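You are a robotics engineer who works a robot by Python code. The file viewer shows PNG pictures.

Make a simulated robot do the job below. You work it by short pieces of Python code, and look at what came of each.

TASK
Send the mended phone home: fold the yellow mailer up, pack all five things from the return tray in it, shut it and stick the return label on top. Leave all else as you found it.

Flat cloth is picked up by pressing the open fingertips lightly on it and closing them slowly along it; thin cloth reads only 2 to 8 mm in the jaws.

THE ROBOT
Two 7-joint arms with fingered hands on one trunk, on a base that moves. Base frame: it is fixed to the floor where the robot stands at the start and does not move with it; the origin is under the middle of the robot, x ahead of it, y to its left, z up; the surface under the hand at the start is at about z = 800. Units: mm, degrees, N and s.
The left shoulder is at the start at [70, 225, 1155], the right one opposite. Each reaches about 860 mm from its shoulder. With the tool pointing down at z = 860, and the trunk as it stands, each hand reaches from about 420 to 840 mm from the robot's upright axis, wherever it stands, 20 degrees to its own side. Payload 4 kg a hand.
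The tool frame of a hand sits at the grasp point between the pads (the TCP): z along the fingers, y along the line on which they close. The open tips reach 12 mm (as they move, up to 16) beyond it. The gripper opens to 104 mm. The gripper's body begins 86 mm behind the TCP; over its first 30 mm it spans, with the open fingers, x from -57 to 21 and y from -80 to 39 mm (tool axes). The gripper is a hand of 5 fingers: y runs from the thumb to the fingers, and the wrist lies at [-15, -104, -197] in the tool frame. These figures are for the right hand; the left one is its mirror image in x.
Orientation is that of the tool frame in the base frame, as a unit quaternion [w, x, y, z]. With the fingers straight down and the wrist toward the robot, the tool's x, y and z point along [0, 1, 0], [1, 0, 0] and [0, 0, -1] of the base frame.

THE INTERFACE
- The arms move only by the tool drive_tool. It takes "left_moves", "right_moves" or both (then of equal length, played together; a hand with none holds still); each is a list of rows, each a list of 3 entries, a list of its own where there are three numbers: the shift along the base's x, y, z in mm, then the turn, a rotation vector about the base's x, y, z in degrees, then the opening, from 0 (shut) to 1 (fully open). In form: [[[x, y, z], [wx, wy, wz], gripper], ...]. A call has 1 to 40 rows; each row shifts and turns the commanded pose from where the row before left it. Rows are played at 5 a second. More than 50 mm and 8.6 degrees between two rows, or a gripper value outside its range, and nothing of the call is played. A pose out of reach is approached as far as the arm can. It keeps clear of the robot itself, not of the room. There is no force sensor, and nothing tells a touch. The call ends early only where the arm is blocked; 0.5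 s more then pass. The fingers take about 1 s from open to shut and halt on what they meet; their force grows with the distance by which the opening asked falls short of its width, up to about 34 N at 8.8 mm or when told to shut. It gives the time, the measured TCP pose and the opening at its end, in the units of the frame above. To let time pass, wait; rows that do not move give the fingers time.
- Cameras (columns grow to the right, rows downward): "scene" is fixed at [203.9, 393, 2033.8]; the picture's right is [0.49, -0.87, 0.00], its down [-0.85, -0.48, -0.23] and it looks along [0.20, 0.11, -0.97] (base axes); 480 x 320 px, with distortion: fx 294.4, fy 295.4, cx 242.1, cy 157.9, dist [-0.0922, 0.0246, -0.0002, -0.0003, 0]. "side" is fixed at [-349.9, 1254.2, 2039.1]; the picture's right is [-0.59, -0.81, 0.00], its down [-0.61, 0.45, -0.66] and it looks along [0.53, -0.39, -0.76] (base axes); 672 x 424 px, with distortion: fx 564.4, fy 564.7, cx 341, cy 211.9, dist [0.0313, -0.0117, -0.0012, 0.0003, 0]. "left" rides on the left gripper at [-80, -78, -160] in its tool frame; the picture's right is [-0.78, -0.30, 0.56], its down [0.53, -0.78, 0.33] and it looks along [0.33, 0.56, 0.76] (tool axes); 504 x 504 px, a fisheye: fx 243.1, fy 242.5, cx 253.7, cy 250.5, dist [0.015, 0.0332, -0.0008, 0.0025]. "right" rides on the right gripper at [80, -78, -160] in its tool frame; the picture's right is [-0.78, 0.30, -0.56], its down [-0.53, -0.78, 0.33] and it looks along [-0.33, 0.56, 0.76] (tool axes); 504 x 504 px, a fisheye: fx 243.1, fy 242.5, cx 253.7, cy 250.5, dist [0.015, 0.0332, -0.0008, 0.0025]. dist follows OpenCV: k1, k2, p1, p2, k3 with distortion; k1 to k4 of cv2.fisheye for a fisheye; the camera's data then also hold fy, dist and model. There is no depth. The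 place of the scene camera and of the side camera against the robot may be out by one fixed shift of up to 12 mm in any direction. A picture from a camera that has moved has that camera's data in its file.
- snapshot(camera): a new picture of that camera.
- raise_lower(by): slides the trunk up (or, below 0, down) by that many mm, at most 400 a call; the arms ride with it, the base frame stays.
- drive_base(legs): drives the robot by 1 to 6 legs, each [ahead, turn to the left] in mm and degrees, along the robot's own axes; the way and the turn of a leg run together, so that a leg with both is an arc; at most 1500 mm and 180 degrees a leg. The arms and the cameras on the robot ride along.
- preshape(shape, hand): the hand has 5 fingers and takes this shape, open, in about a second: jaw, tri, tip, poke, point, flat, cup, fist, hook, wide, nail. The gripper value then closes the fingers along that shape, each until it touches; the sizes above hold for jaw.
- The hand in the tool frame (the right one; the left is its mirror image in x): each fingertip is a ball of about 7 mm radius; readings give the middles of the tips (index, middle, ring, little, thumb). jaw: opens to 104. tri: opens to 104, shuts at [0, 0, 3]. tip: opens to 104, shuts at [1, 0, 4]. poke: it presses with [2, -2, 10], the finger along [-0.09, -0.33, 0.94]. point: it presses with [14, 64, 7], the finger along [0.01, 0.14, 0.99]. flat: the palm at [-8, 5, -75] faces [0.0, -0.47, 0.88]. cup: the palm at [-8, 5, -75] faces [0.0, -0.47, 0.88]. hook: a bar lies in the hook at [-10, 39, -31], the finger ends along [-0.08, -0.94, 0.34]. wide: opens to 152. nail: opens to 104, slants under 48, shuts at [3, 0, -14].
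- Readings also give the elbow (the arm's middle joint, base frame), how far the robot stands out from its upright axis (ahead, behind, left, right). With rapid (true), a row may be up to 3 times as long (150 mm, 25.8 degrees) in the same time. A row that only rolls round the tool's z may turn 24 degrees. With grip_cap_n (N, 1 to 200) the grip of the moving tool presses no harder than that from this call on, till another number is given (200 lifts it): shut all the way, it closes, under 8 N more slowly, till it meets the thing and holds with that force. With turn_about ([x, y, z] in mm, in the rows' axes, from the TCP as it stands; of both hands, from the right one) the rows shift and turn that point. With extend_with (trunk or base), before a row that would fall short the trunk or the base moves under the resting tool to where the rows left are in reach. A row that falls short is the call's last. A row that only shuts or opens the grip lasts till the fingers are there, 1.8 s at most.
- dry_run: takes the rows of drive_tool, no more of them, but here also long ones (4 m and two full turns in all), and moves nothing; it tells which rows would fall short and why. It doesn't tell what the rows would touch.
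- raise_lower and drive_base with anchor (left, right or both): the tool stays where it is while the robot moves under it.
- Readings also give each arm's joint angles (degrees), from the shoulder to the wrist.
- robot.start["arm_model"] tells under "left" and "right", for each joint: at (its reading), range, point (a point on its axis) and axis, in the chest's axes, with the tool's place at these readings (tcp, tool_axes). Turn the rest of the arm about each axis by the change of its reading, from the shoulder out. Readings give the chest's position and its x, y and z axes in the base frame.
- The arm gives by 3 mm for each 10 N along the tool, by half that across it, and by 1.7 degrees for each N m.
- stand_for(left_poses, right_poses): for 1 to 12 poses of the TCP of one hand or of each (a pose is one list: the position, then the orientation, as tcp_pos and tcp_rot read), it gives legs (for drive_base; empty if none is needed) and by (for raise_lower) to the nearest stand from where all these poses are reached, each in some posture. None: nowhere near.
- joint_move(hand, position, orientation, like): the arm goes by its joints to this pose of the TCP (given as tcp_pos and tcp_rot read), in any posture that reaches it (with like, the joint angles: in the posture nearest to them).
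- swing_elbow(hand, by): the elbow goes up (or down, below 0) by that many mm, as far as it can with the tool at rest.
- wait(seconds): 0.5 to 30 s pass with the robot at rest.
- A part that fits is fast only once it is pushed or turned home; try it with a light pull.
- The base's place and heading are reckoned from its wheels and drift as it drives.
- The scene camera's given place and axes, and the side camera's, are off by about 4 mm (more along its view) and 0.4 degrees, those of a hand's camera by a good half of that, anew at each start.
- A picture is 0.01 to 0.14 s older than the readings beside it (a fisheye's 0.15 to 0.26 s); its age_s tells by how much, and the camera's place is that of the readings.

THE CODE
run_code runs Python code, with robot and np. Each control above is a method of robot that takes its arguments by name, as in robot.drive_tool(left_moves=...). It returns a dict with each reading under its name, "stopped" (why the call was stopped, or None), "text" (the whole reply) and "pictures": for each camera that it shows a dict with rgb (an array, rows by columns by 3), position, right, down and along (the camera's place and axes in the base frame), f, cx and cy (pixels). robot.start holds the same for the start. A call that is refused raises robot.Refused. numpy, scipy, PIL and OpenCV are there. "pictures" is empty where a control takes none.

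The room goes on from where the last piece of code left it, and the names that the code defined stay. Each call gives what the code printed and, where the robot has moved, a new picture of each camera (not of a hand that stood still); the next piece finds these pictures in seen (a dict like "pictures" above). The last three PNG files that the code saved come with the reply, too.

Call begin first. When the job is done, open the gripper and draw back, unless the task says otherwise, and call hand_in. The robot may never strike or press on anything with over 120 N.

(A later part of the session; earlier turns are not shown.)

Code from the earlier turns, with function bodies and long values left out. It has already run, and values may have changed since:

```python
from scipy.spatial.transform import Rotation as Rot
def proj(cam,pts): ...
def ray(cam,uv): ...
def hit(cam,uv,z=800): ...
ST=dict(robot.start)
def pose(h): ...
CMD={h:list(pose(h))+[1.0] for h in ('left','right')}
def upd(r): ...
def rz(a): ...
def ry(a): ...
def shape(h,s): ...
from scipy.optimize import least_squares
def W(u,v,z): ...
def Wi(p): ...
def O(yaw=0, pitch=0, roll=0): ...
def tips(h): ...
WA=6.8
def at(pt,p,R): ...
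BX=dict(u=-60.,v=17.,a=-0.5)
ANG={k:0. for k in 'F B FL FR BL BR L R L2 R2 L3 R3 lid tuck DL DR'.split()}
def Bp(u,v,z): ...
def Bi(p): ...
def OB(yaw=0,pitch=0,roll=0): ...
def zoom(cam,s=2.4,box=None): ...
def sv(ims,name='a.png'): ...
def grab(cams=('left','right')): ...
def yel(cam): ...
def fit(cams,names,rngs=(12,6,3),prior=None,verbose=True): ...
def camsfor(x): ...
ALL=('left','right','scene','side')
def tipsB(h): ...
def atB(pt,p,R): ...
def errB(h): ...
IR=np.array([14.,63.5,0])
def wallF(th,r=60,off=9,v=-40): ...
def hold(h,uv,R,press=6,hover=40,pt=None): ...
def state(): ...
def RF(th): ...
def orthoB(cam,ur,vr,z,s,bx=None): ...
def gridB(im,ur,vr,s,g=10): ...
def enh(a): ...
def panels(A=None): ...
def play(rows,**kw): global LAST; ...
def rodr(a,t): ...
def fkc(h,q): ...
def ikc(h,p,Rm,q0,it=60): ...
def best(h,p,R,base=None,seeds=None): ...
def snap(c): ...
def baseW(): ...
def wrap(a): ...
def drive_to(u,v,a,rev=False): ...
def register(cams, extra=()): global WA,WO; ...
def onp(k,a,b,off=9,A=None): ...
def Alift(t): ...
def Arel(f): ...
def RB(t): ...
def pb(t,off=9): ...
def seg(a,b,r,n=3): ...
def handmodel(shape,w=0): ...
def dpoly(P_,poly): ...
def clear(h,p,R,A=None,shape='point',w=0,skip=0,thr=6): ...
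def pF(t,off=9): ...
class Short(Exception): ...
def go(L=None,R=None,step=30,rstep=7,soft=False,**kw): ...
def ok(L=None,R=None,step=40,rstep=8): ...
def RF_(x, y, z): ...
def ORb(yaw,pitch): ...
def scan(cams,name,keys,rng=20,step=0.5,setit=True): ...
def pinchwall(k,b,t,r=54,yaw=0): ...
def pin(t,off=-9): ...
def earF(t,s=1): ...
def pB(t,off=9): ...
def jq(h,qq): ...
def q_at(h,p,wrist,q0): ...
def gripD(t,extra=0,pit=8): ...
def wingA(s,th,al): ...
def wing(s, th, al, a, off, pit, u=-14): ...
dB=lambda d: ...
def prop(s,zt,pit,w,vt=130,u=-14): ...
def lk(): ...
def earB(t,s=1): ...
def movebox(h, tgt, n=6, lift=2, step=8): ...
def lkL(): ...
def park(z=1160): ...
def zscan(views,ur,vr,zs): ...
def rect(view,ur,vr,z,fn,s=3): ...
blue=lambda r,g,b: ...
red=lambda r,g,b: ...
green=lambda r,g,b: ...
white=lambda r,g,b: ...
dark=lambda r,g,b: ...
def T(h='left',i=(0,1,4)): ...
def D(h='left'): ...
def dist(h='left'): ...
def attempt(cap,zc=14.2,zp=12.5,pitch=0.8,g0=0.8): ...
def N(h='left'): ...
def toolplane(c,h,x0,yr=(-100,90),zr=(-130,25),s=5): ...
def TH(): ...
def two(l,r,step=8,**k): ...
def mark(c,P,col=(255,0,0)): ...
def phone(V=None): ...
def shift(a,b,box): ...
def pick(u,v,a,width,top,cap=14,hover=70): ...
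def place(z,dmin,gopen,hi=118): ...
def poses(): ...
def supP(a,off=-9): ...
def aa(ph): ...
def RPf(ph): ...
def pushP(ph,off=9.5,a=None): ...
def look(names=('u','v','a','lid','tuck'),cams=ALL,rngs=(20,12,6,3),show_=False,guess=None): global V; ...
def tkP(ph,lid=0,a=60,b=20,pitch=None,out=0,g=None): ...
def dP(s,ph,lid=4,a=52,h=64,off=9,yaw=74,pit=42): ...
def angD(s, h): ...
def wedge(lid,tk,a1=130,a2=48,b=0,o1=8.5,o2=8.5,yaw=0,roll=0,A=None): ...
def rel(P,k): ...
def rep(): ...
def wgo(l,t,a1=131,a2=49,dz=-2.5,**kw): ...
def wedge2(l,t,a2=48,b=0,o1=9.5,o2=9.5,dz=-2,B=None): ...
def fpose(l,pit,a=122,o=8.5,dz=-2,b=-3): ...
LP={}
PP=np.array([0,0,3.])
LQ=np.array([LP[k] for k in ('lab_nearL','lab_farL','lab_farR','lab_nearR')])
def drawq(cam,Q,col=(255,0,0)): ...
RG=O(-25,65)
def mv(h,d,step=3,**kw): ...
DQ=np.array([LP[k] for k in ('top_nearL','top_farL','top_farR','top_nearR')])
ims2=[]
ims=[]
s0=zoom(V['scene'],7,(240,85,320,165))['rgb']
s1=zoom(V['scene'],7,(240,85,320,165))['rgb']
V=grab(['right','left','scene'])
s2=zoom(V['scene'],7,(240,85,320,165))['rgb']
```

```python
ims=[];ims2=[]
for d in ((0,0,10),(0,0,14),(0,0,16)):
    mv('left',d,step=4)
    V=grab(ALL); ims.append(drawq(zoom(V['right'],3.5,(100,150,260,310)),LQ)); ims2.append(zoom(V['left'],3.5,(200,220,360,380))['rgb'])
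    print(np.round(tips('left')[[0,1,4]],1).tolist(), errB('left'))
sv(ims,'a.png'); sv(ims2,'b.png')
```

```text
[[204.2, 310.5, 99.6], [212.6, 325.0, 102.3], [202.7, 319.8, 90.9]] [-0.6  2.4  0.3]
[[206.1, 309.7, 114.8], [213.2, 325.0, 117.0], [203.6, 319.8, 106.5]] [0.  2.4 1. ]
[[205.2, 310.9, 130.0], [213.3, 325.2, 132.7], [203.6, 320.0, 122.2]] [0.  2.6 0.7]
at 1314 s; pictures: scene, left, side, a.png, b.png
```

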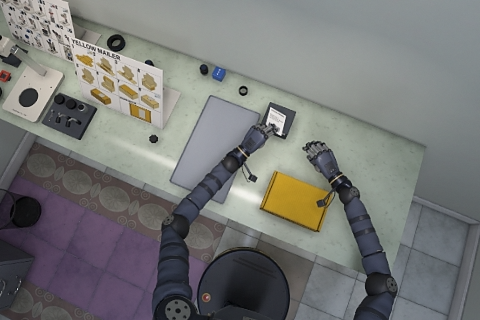

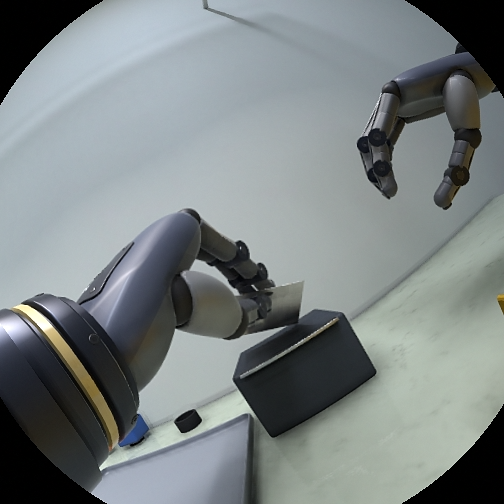

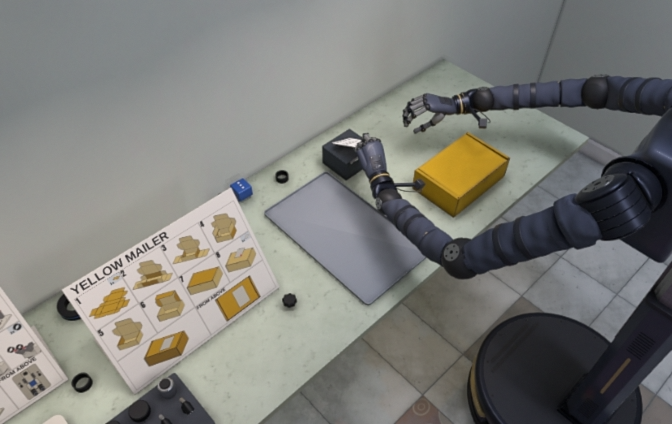

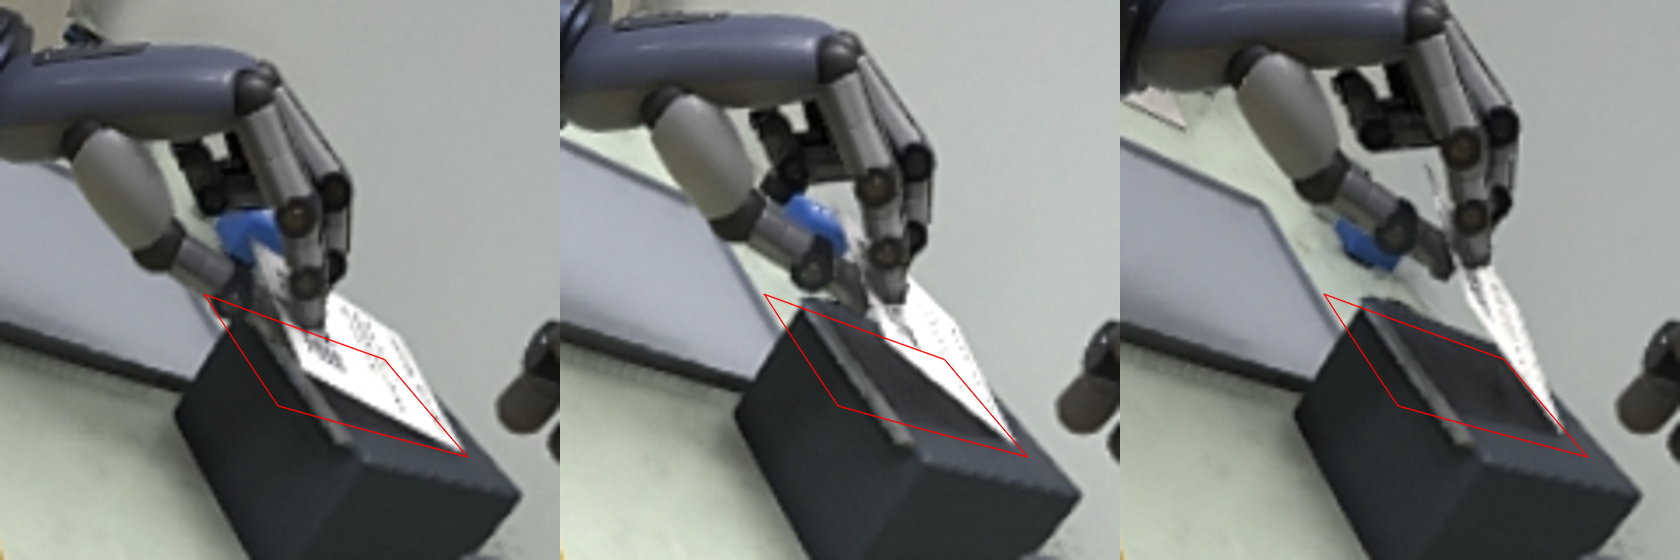

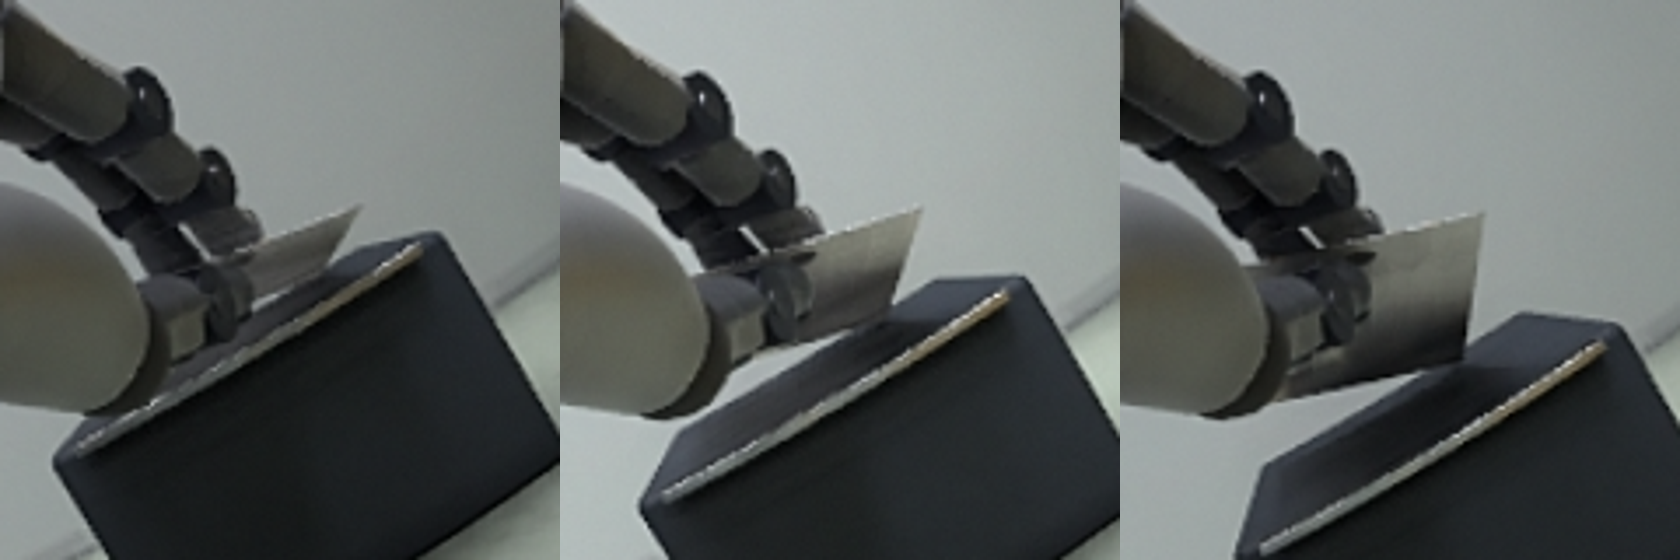

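```python
ims=[];ims2=[]
for z_,pit in ((140,70),(152,76)):
    R_=O(-25,pit); w=(at(PP,(207,316,z_),R_),R_); s=ok(L=w); assert s.startswith('every'),s
    go(L=w,step=4,rstep=2)
    V=grab(ALL); ims.append(zoom(V['right'],4.5,(100,130,270,300))['rgb']); ims2.append(zoom(V['left'],4.5,(190,220,360,390))['rgb'])
    print(np.round(tips('left')[[0,1,4]],1).tolist(), errB('left'),ST['left_fingertips'])
sv(ims,'a.png'); sv(ims2,'b.png')
sv([zoom(V['scene'],9,(240,85,320,165))['rgb'],zoom(V['side'],9,(315,105,395,185))['rgb']],'c.png')
```

```text
[[203.9, 310.9, 143.1], [211.9, 325.3, 145.9], [203.0, 319.7, 134.8]] [-0.9  2.5 -0.3] [[-7.7, 3.7, 3.0], [8.7, 6.6, 3.0], [24.5, -3.9, -66.3], [37.4, -4.9, -71.1], [-0.2, -5.7, 1.6]]
[[205.0, 310.1, 155.5], [212.6, 324.6, 158.4], [204.9, 318.5, 146.8]] [ 0.5  1.5 -0. ] [[-7.7, 3.7, 3.0], [8.7, 6.6, 3.0], [24.5, -3.9, -66.3], [37.4, -4.9, -71.1], [-0.2, -5.7, 1.6]]
at 1317 s; pictures: scene, left, side, a.png, b.png, c.png
```

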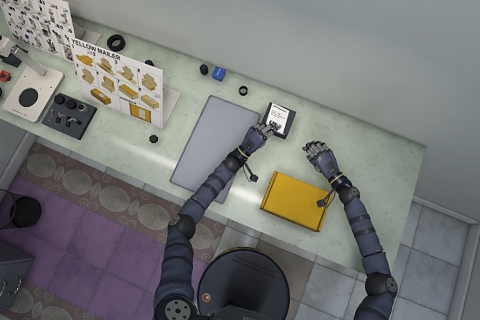

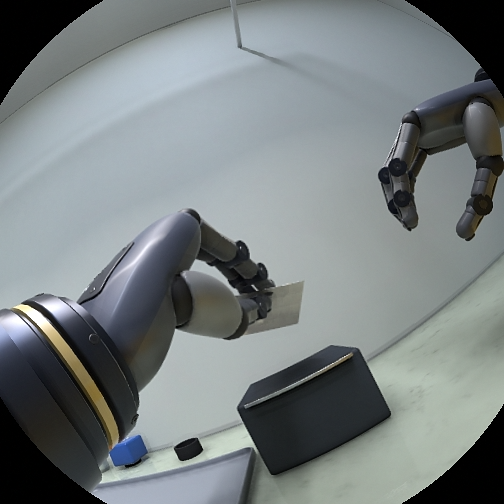

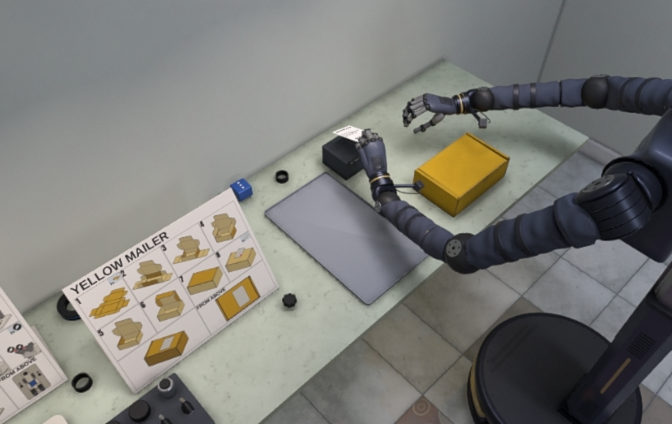

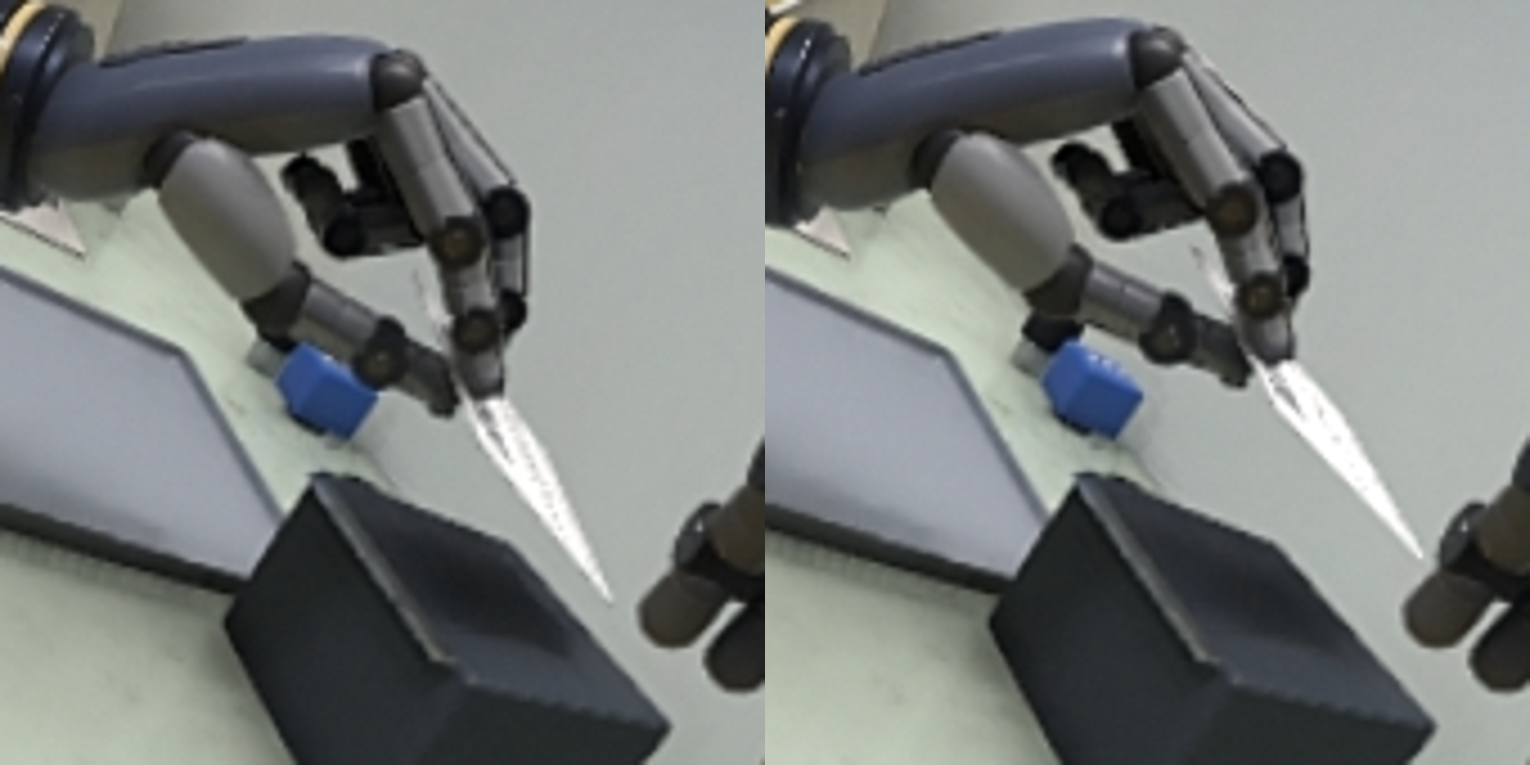

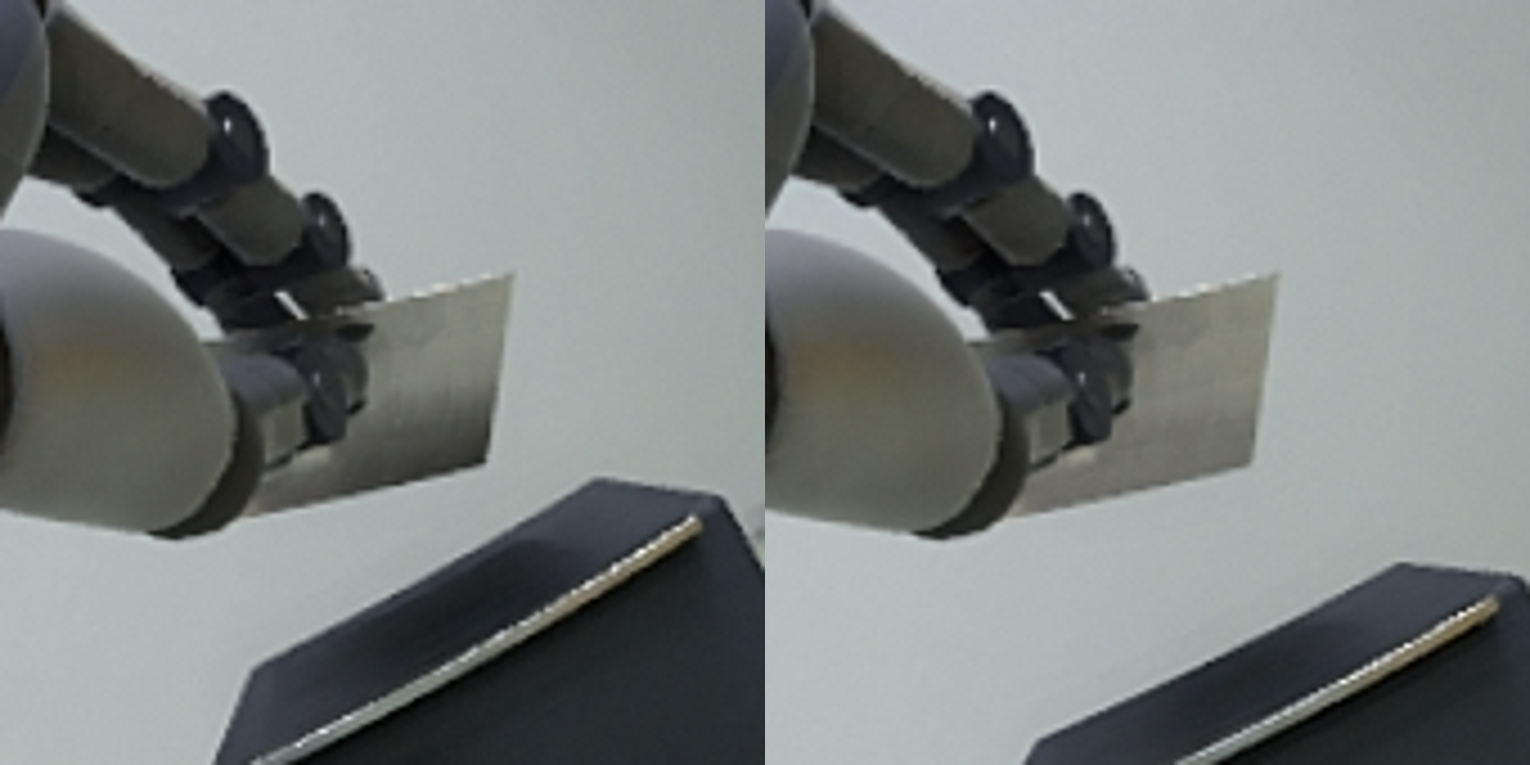

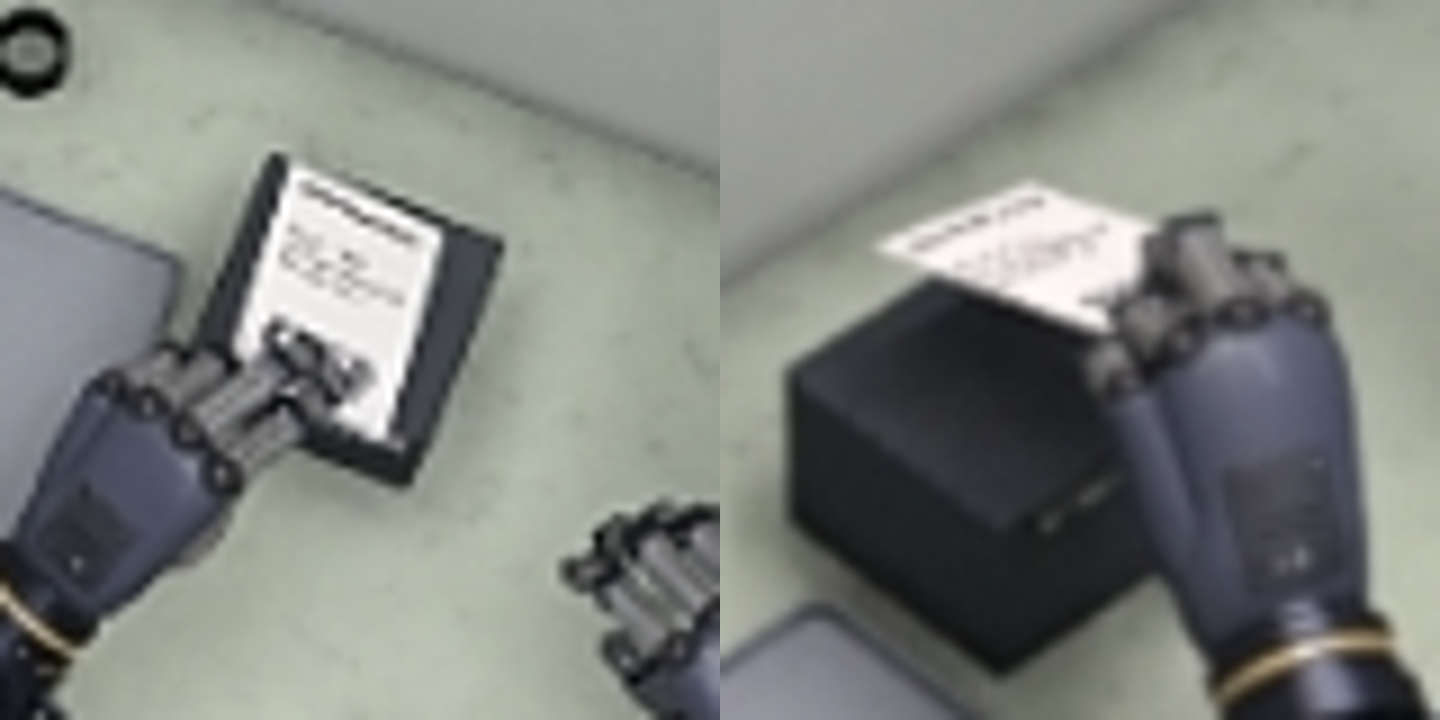

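```python
LC={'nL':np.array([-56,38,0.]),'fL':np.array([56,38,0.]),'fR':np.array([56,-38,0.]),'nR':np.array([-56,-38,0.])}
zl=zoom(V['left'],4.5,(190,220,360,390)); zr=zoom(V['right'],4.5,(100,130,270,300)); zs=zoom(V['scene'],9,(240,85,320,165)); zd=zoom(V['side'],9,(315,105,395,185))
obs=[(zl,'nR',(516,270),1),(zl,'fR',(486,464),1),(zr,'fR',(659,560),1),(zr,'nL',(427,243),.5),(zr,'nR',(510,405),.5),(zs,'fL',(291,163),.15),(zs,'fR',(443,230),.15),(zs,'nR',(386,440),.15),(zd,'fL',(152,245),.15),(zd,'fR',(312,178),.15)]
lines=[(zl,('nR','nL'),(203,343)),(zl,('fR','fL'),(245,518))]
def lres(x):
    R=Rot.from_rotvec(x[3:]); P={k:x[:3]+R.apply(v) for k,v in LC.items()}; r=[]
    for c,k,uv,w in obs: r+=list(w*(proj(c,P[k][None])[0]-uv))
    for c,(a,b),uv in lines:
        n=np.cross(P[a]-c['position'],P[b]-c['position']); n/=np.linalg.norm(n); r.append(n@ray(c,uv)*c['f'])
    return np.array(r)
s=least_squares(lres,np.r_[W(247,318,140),(rz(WA)*ry(12)).as_rotvec()]); print(np.round(s.fun,1))
pl,Rl=pose('left'); Lp=Rl.inv().apply(s.x[:3]-pl); LR=Rl.inv()*Rot.from_rotvec(s.x[3:])
def labcorn(p=None,R=None,F=Wi):
    if p is None: p,R=pose('left')
    return np.array([F(p+R.apply(Lp+LR.apply(v))) for v in LC.values()])
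print(np.round(labcorn(),1)); print('in tool',np.round(Lp,1),np.round(LR.as_matrix(),2))
print('tips in label',np.round([LR.inv().apply(np.array(t)-Lp) for t in ST['left_fingertips']],1))
sv([drawq(zl,labcorn()),drawq(zr,labcorn())],'a.png')
def labpose(u0=2,v0=0,tilt=16,yaw=0,zfar=83):
    Rw=rz(WA+BX['a']+yaw)*ry(tilt); R=Rw*LR.inv()
    c=Bp(u0+56*np.cos(np.radians(yaw)),v0+56*np.sin(np.radians(yaw)),zfar)-Rw.apply([56,0,0])
    return (c-R.apply(Lp),R,None)
for tilt in (10,14,18,22,26):
    p,R,_=labpose(tilt=tilt); print(tilt,np.round(Bi(p)),'wrist',np.round(Bi(p+R.apply([15,-104,-197]))),'cam',np.round(Bi(p+R.apply([-80,-78,-160]))),clear('left',p,R,None,'jaw',0,thr=20),clear('left',p,R,None,'jaw',16,thr=8),[(round(m),np.round(q).tolist()) for m,q,e in best('left',p,R,seeds=[ST['left_joint angles']])])
print(ANG)
```

```text
[-0.6  0.1 -2.3 -0.1  1.5  3.8 -3.6 -0.1 -0.8  1.3  1.4  0.4  1.4  1.   1.2  0.2  1.3 -0.7  1.  -0.2 -1.3  0.2]
[[190.8 353.7 163. ]
 [299.6 362.8 138.4]
 [302.  288.8 121.2]
 [193.1 279.7 145.9]]
in tool [20.  -1.4 38. ] [[ 0.5  0.9 -0.1]
 [-0.   0.1  1. ]
 [ 0.9 -0.5  0.1]]
tips in label [[-44.1  -6.6   5.5]
 [-36.1   8.    6.8]
 [-88.8  54.1  -9.2]
 [-86.7  67.5 -11.7]
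 [-41.6  -0.4  -4.6]]
10 [-39.   1. 101.] wrist [-221.   98.   15.] cam [-228.    1.   53.] {'F': (-13, [-2, -28, -45]), 'lid': (-10, [0, -20, -20]), 'tuck': (-11, [-1, -24, -32]), 'table': 8} {'F': (-12, [-2, -32, -45]), 'lid': (-9, [0, -16, 2]), 'tuck': (-11, [-1, -29, -32]), 'table': 8} [(36, [-0.0, 13.0, -42.0, 84.0, 31.0, 50.0, -12.0])]
14 [-38.   1. 108.] wrist [-225.   98.   34.] cam [-230.    1.   73.] {'F': (-8, [-2, -28, -45]), 'lid': (-7, [-1, -24, -32]), 'tuck': (-7, [-1, -24, -32])} {'F': (-11, [-2, -32, -45]), 'lid': (-11, [0, -26, -20]), 'tuck': (-10, [-1, -29, -32])} [(36, [-2.0, 13.0, -41.0, 89.0, 34.0, 43.0, -14.0])]
18 [-36.   1. 114.] wrist [-228.   98.   54.] cam [-230.    1.   94.] {'F': (1, [-2, -28, -45]), 'lid': (0, [-2, -28, -45]), 'tuck': (0, [-2, -28, -45])} {'F': (-2, [-2, -32, -45]), 'lid': (-3, [0, -26, -20]), 'tuck': (-3, [-1, -29, -32])} [(36, [-4.0, 13.0, -39.0, 94.0, 36.0, 36.0, -17.0])]
22 [-33.   1. 121.] wrist [-229.   98.   74.] cam [-228.    1.  114.] {'F': (10, [-2, -28, -45]), 'lid': (8, [-2, -28, -45]), 'tuck': (8, [-2, -28, -45])} {'F': (7, [-2, -32, -45]), 'lid': (5, [-2, -32, -45]), 'tuck': (5, [-2, -32, -45])} [(34, [-7.0, 11.0, -35.0, 98.0, 39.0, 29.0, -19.0])]
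26 [-31.   1. 127.] wrist [-229.   98.   94.] cam [-226.    1.  133.] {'F': (20, [-2, -28, -45]), 'lid': (16, [-2, -28, -45]), 'tuck': (16, [-2, -28, -45])} {} [(32, [-9.0, 9.0, -32.0, 102.0, 40.0, 21.0, -22.0])]
{'F': 89.0, 'B': 87, 'FL': 90, 'FR': 90, 'BL': 90, 'BR': 90, 'L': 90, 'R': 89, 'L2': 90, 'R2': 90, 'L3': 90, 'R3': 90, 'lid': 91.31275101669135, 'tuck': 86, 'DL': 91.70257321873808, 'DR': 92.6955540480207}
at 1317 s; pictures: a.png
```

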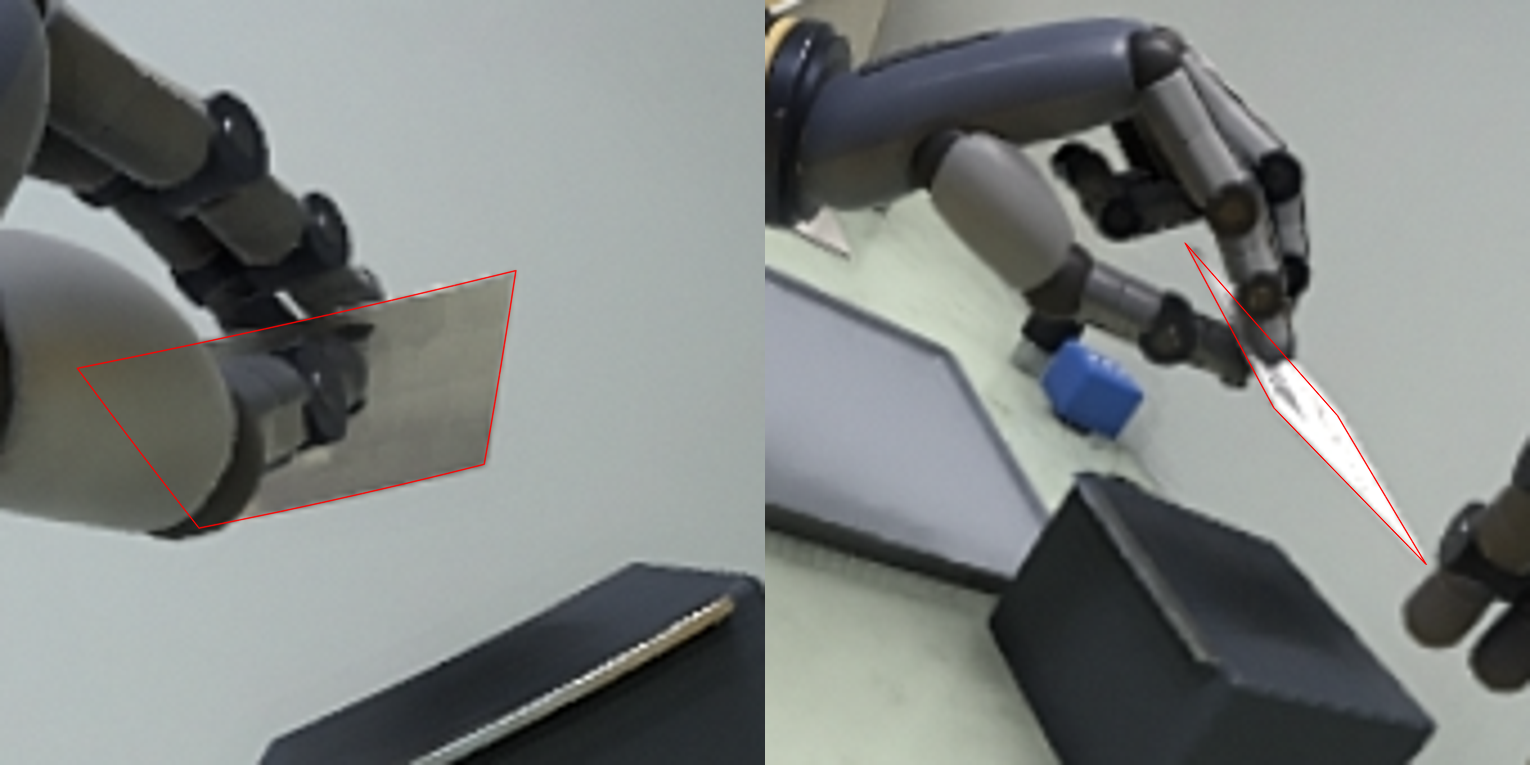

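```python
RP=OB(60,15)
wr=[(W(110,60,200),O(58,30)),(atB(IR,(45,-110,175),RP),RP)]
s=ok(R=wr); print(s); assert s.startswith('every')
go(R=wr); shape('right','point')
p1,R1,_=labpose(u0=6,tilt=23,zfar=135); p2,R2,_=labpose(u0=6,tilt=23,zfar=105)
wl=[(at(PP,(190,316,180),R1),R1),(p1,R1),(p2,R2)]
s=ok(L=wl); print(s); assert s.startswith('every')
go(L=wl,step=14,rstep=3,grip_cap_n=8)
look(names=('u','v','a','lid'))
print(np.round(labcorn(F=Bi),1), errB('left'), ST['left_joint angles'])
sv([drawq(zoom(V['left'],4,(190,220,390,420)),labcorn()),drawq(zoom(V['right'],1.6),labcorn())],'a.png')
```

```text
every row is in reach
every row is in reach
{'u': -15.2, 'v': 133.7, 'a': -0.4, 'lid': 89.1} n [132, 196, 558, 365] med 1.05
[[-41.1  43.2 148.8]
 [ 62.   43.8 105.1]
 [ 62.5 -32.2 105. ]
 [-40.6 -32.8 148.7]] [1.4 3.  0. ] [-9.2, 7.3, -29.5, 103.3, 31.5, 20.0, -14.8]
at 1328 s; pictures: scene, right, left, side, a.png
```

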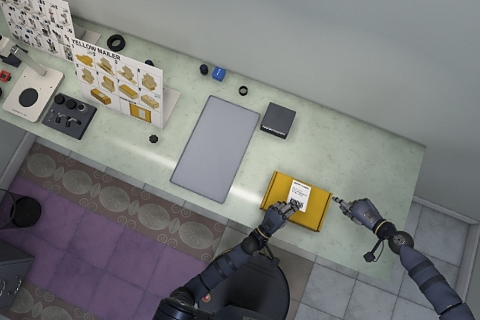

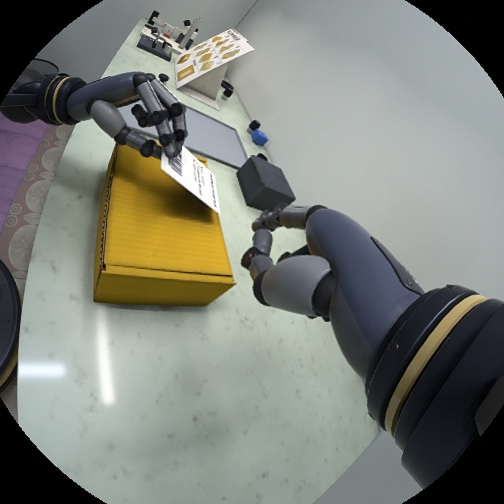

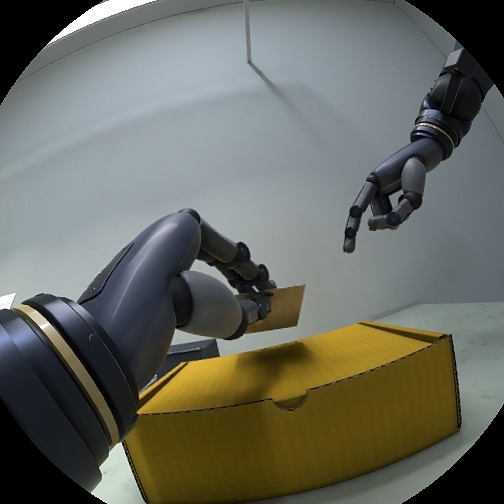

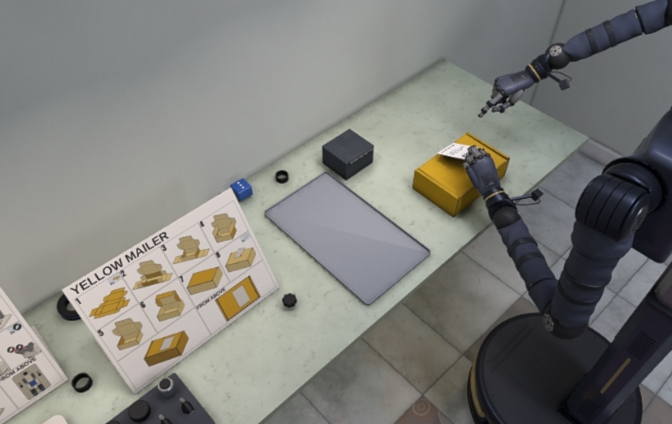

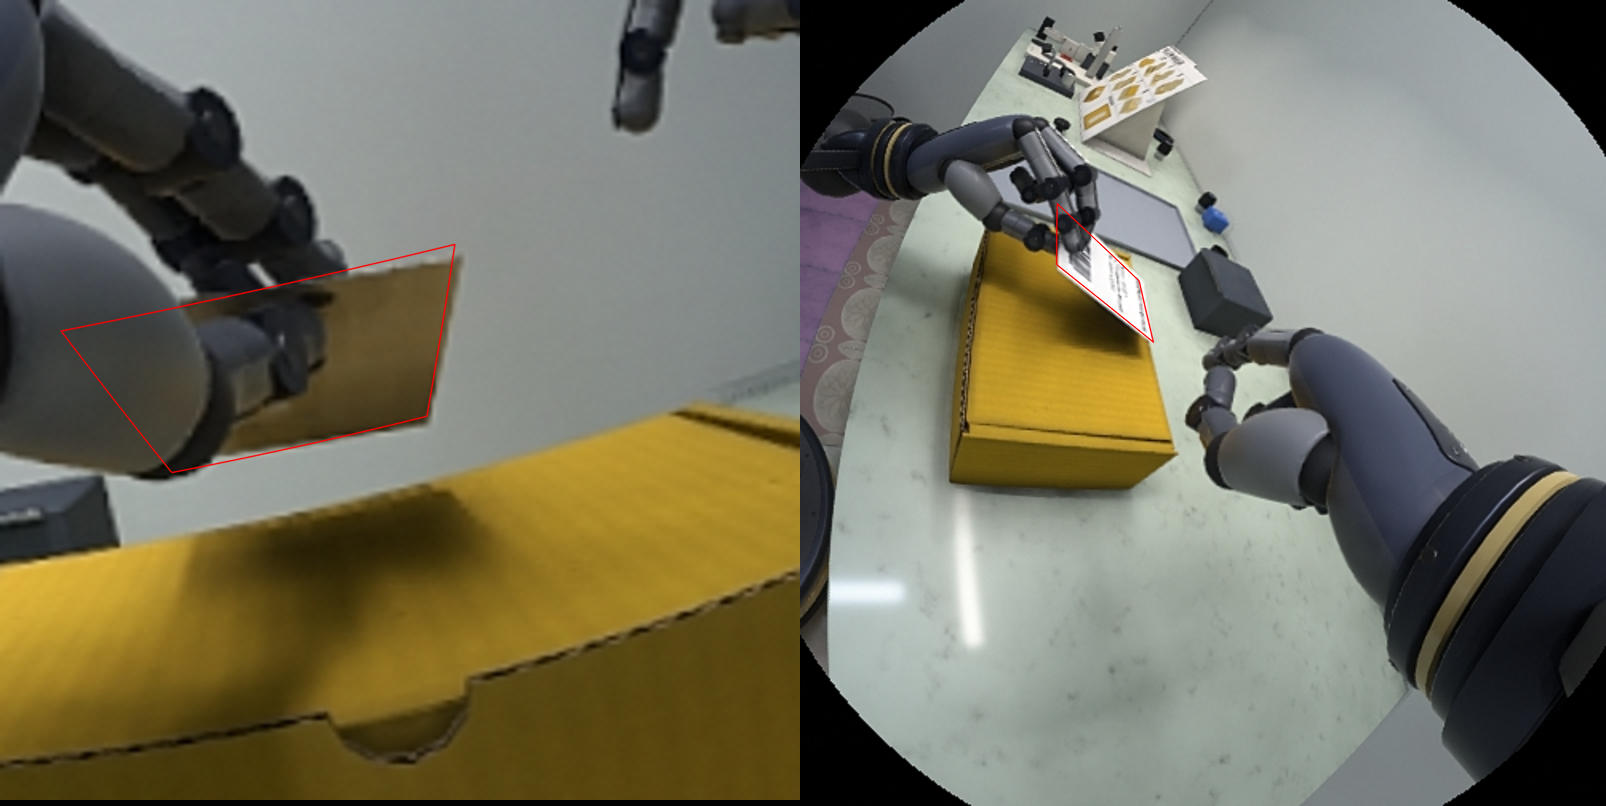

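```python
BX.update(u=-16,v=135.2,a=0); ANG.update(lid=94.5,B=87)
p,R,_=labpose(u0=6,v0=-2.5,tilt=22,zfar=88); go(L=(p,R),step=5,rstep=2)
p,R,_=labpose(u0=6,v0=-2.5,tilt=22,zfar=80); go(L=(p,R),step=2.5,rstep=2)
V=grab(ALL); print(np.round(labcorn(F=Bi),1), errB('left'), np.round(tipsB('left')[[0,1,4]],1))
sv([drawq(zoom(V['left'],4,(190,220,390,420)),labcorn()),drawq(zoom(V['right'],4,(70,90,270,290)),labcorn())],'a.png')
```

```text
[[-40.8  37.8 122.1]
 [ 62.7  37.7  79.3]
 [ 62.5 -38.3  79.1]
 [-41.  -38.2 121.9]] [ 0.9  2.3 -0.1] [[-28.1  -8.  122.2]
 [-20.1   8.6 120. ]
 [-29.5   0.1 111.1]]
at 1331 s; pictures: scene, left, side, a.png
```

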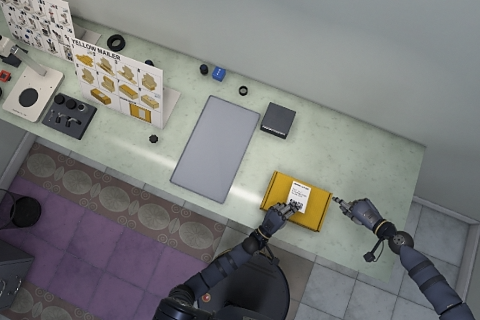

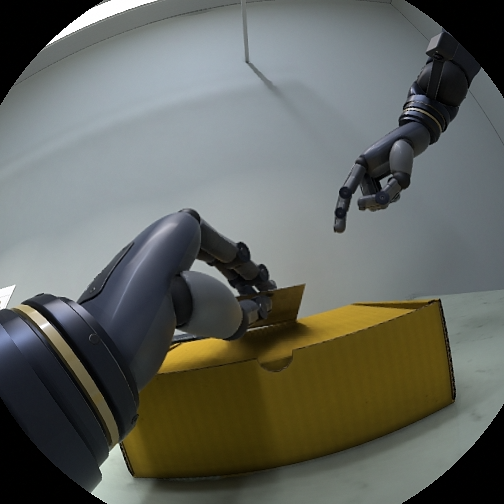

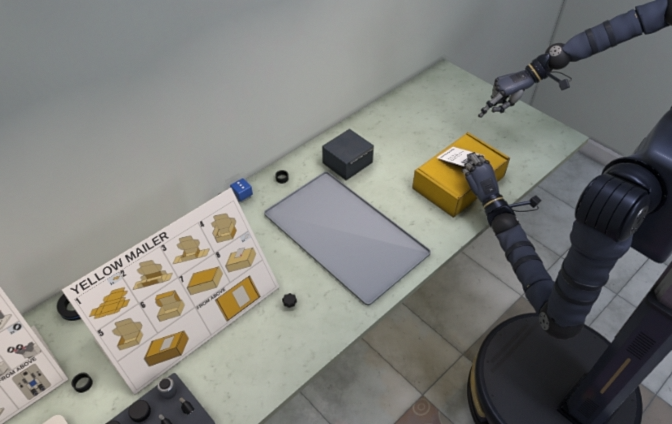

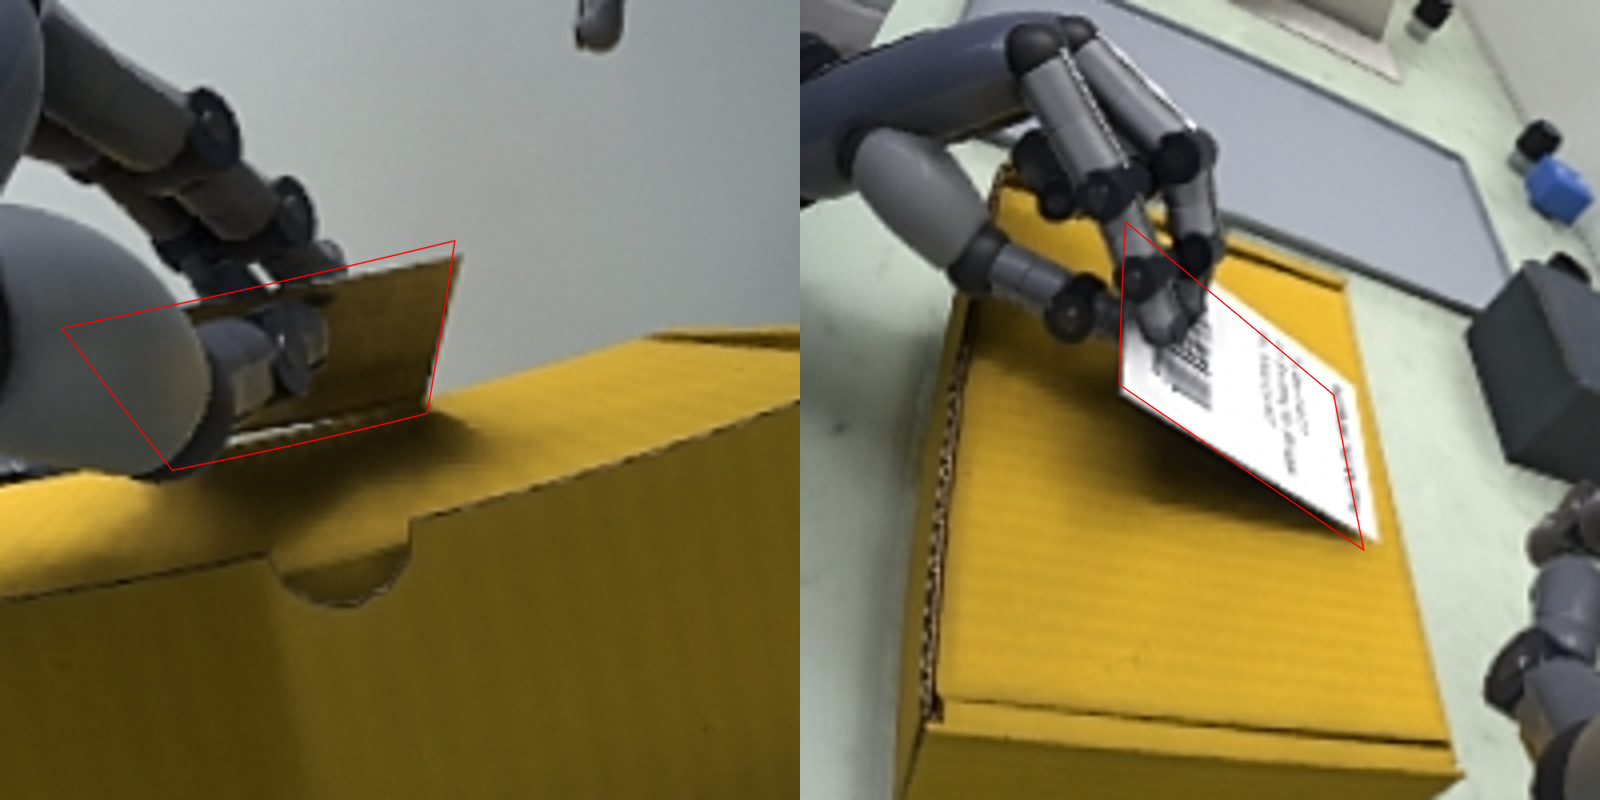

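```python
def lowpose(u,z,tilt,v=-2.5):
    R=labpose(tilt=tilt)[1]; return (atB(PP,(u,v,z),R),R,None)
print(Bi(CMD['left'][0]+CMD['left'][1].apply(PP)))
for u,z,t in ((-31,108,26),(-33,101,31),(-34,97,35),(-34,94,40)):
    p,R,_=lowpose(u,z,t); print(u,z,t,clear('left',p,R,None,'jaw',0,thr=12),clear('left',p,R,None,'jaw',10,thr=12))
w=[lowpose(-31,108,26),lowpose(-33,101,32)]
s=ok(L=w); assert s.startswith('every'),s
go(L=w,step=2.5,rstep=1.5)
V=grab(ALL); print(errB('left'), np.round(tipsB('left')[[0,1,4]],1))
sv([zoom(V['left'],4,(190,220,390,420))['rgb'],zoom(V['right'],4,(70,90,270,290))['rgb']],'a.png')
```

```text
[-26.9  -2.8 117.1]
-31 108 26 {'F': (2, [-2, -28, -45]), 'lid': (8, [-2, -28, -45]), 'tuck': (8, [-2, -28, -45])} {'F': (0, [-2, -30, -45]), 'lid': (6, [0, -24, -20]), 'tuck': (7, [-2, -30, -45])}
-33 101 31 {'F': (0, [-2, -28, -45]), 'lid': (5, [0, -20, -20]), 'tuck': (7, [-1, -24, -32])} {'F': (-1, [-2, -30, -45]), 'lid': (1, [0, -24, -20]), 'tuck': (4, [0, -24, -20])}
-34 97 35 {'F': (0, [-2, -28, -45]), 'lid': (3, [0, -20, -20]), 'tuck': (6, [0, -20, -20])} {'F': (-1, [-2, -30, -45]), 'lid': (-1, [0, -13, 2]), 'tuck': (1, [0, -24, -20])}
-34 94 40 {'F': (2, [-2, -28, -45]), 'lid': (1, [0, -8, 2]), 'tuck': (5, [0, -20, -20])} {'F': (0, [-1, -27, -32]), 'lid': (-3, [0, -13, 2]), 'tuck': (1, [0, -24, -20])}
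[-1.6  1.9  0.6] [[-34.9  -8.  106.6]
 [-27.5   8.  105. ]
 [-37.9  -1.1  95.8]]
at 1334 s; pictures: scene, left, side, a.png
```

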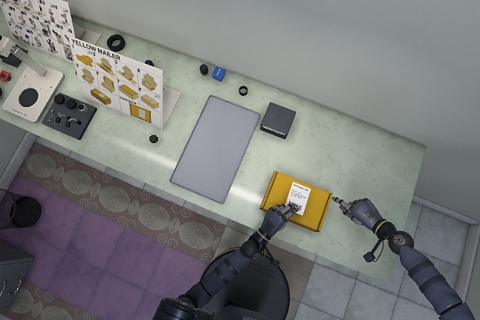

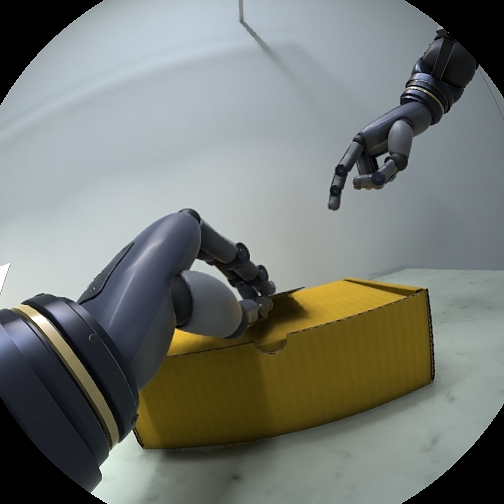

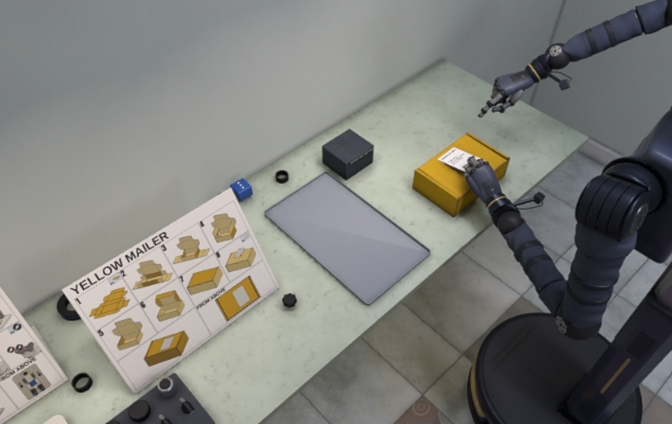

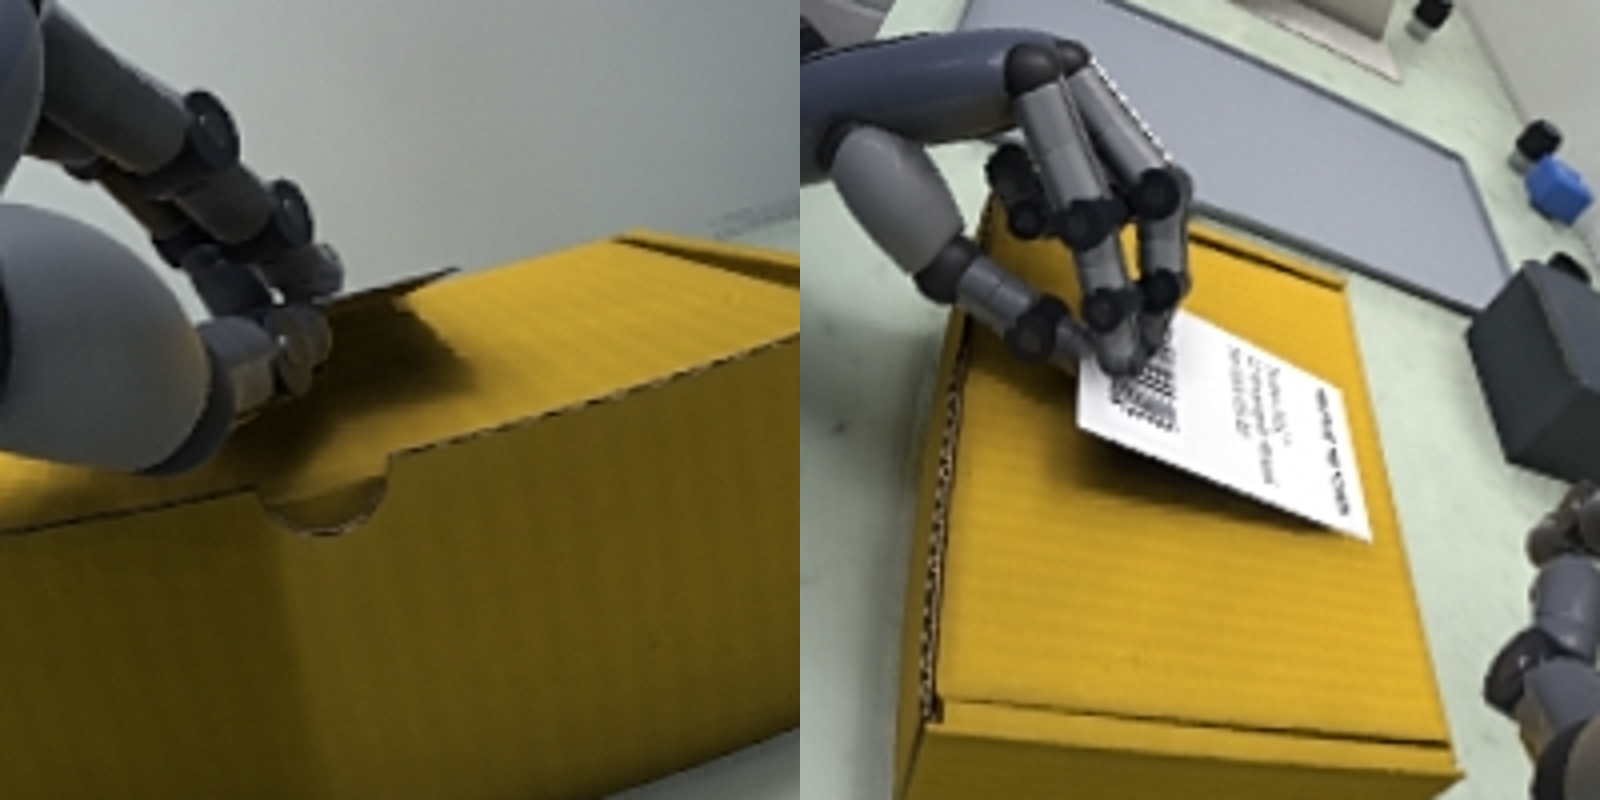

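```python
zr=zoom(V['right'],4,(70,90,270,290))
fr=Bi(hit(zr,(572,543),882)); fl=Bi(hit(zr,(541,388),882)); print(fr,fl)
uc=(fr[0]+fl[0])/2-12; vc=(fr[1]+fl[1])/2
RP=OB(65,10)
wr=[(atB(IR,(uc,vc-25,135),RP),RP),(atB(IR,(uc,vc-2,104),RP),RP)]
s=ok(R=wr); print(s,clear('right',wr[1][0],RP,None,'point',thr=25)); assert s.startswith('every')
go(R=wr,step=20)
print(np.round(tipsB('right')[0],1),errB('right'))
for z_ in (96,93,91.5):
    go(R=(atB(IR,(uc,vc-2,z_),RP),RP),step=2); print(z_,np.round(tipsB('right')[0],1),errB('right'))
V=grab(ALL)
sv([zoom(V['left'],4,(190,180,390,380))['rgb'],zoom(V['right'],3,(80,110,350,380))['rgb']],'a.png')
```

```text
[ 64.3 -37.   82. ] [64.7 39.7 82. ]
every row is in reach {'lid': (15, [14, 64, 0])}
[ 52.2  -3.  105.5] [ 0.5 -1.3  1.8]
96 [52.3 -1.3 95.2] [ 0.4  0.5 -0.5]
93 [50.4 -0.8 94.4] [-1.5  1.   1.7]
91.5 [51.5 -1.9 93. ] [-0.4 -0.1  1.8]
at 1339 s; pictures: scene, right, side, a.png
```

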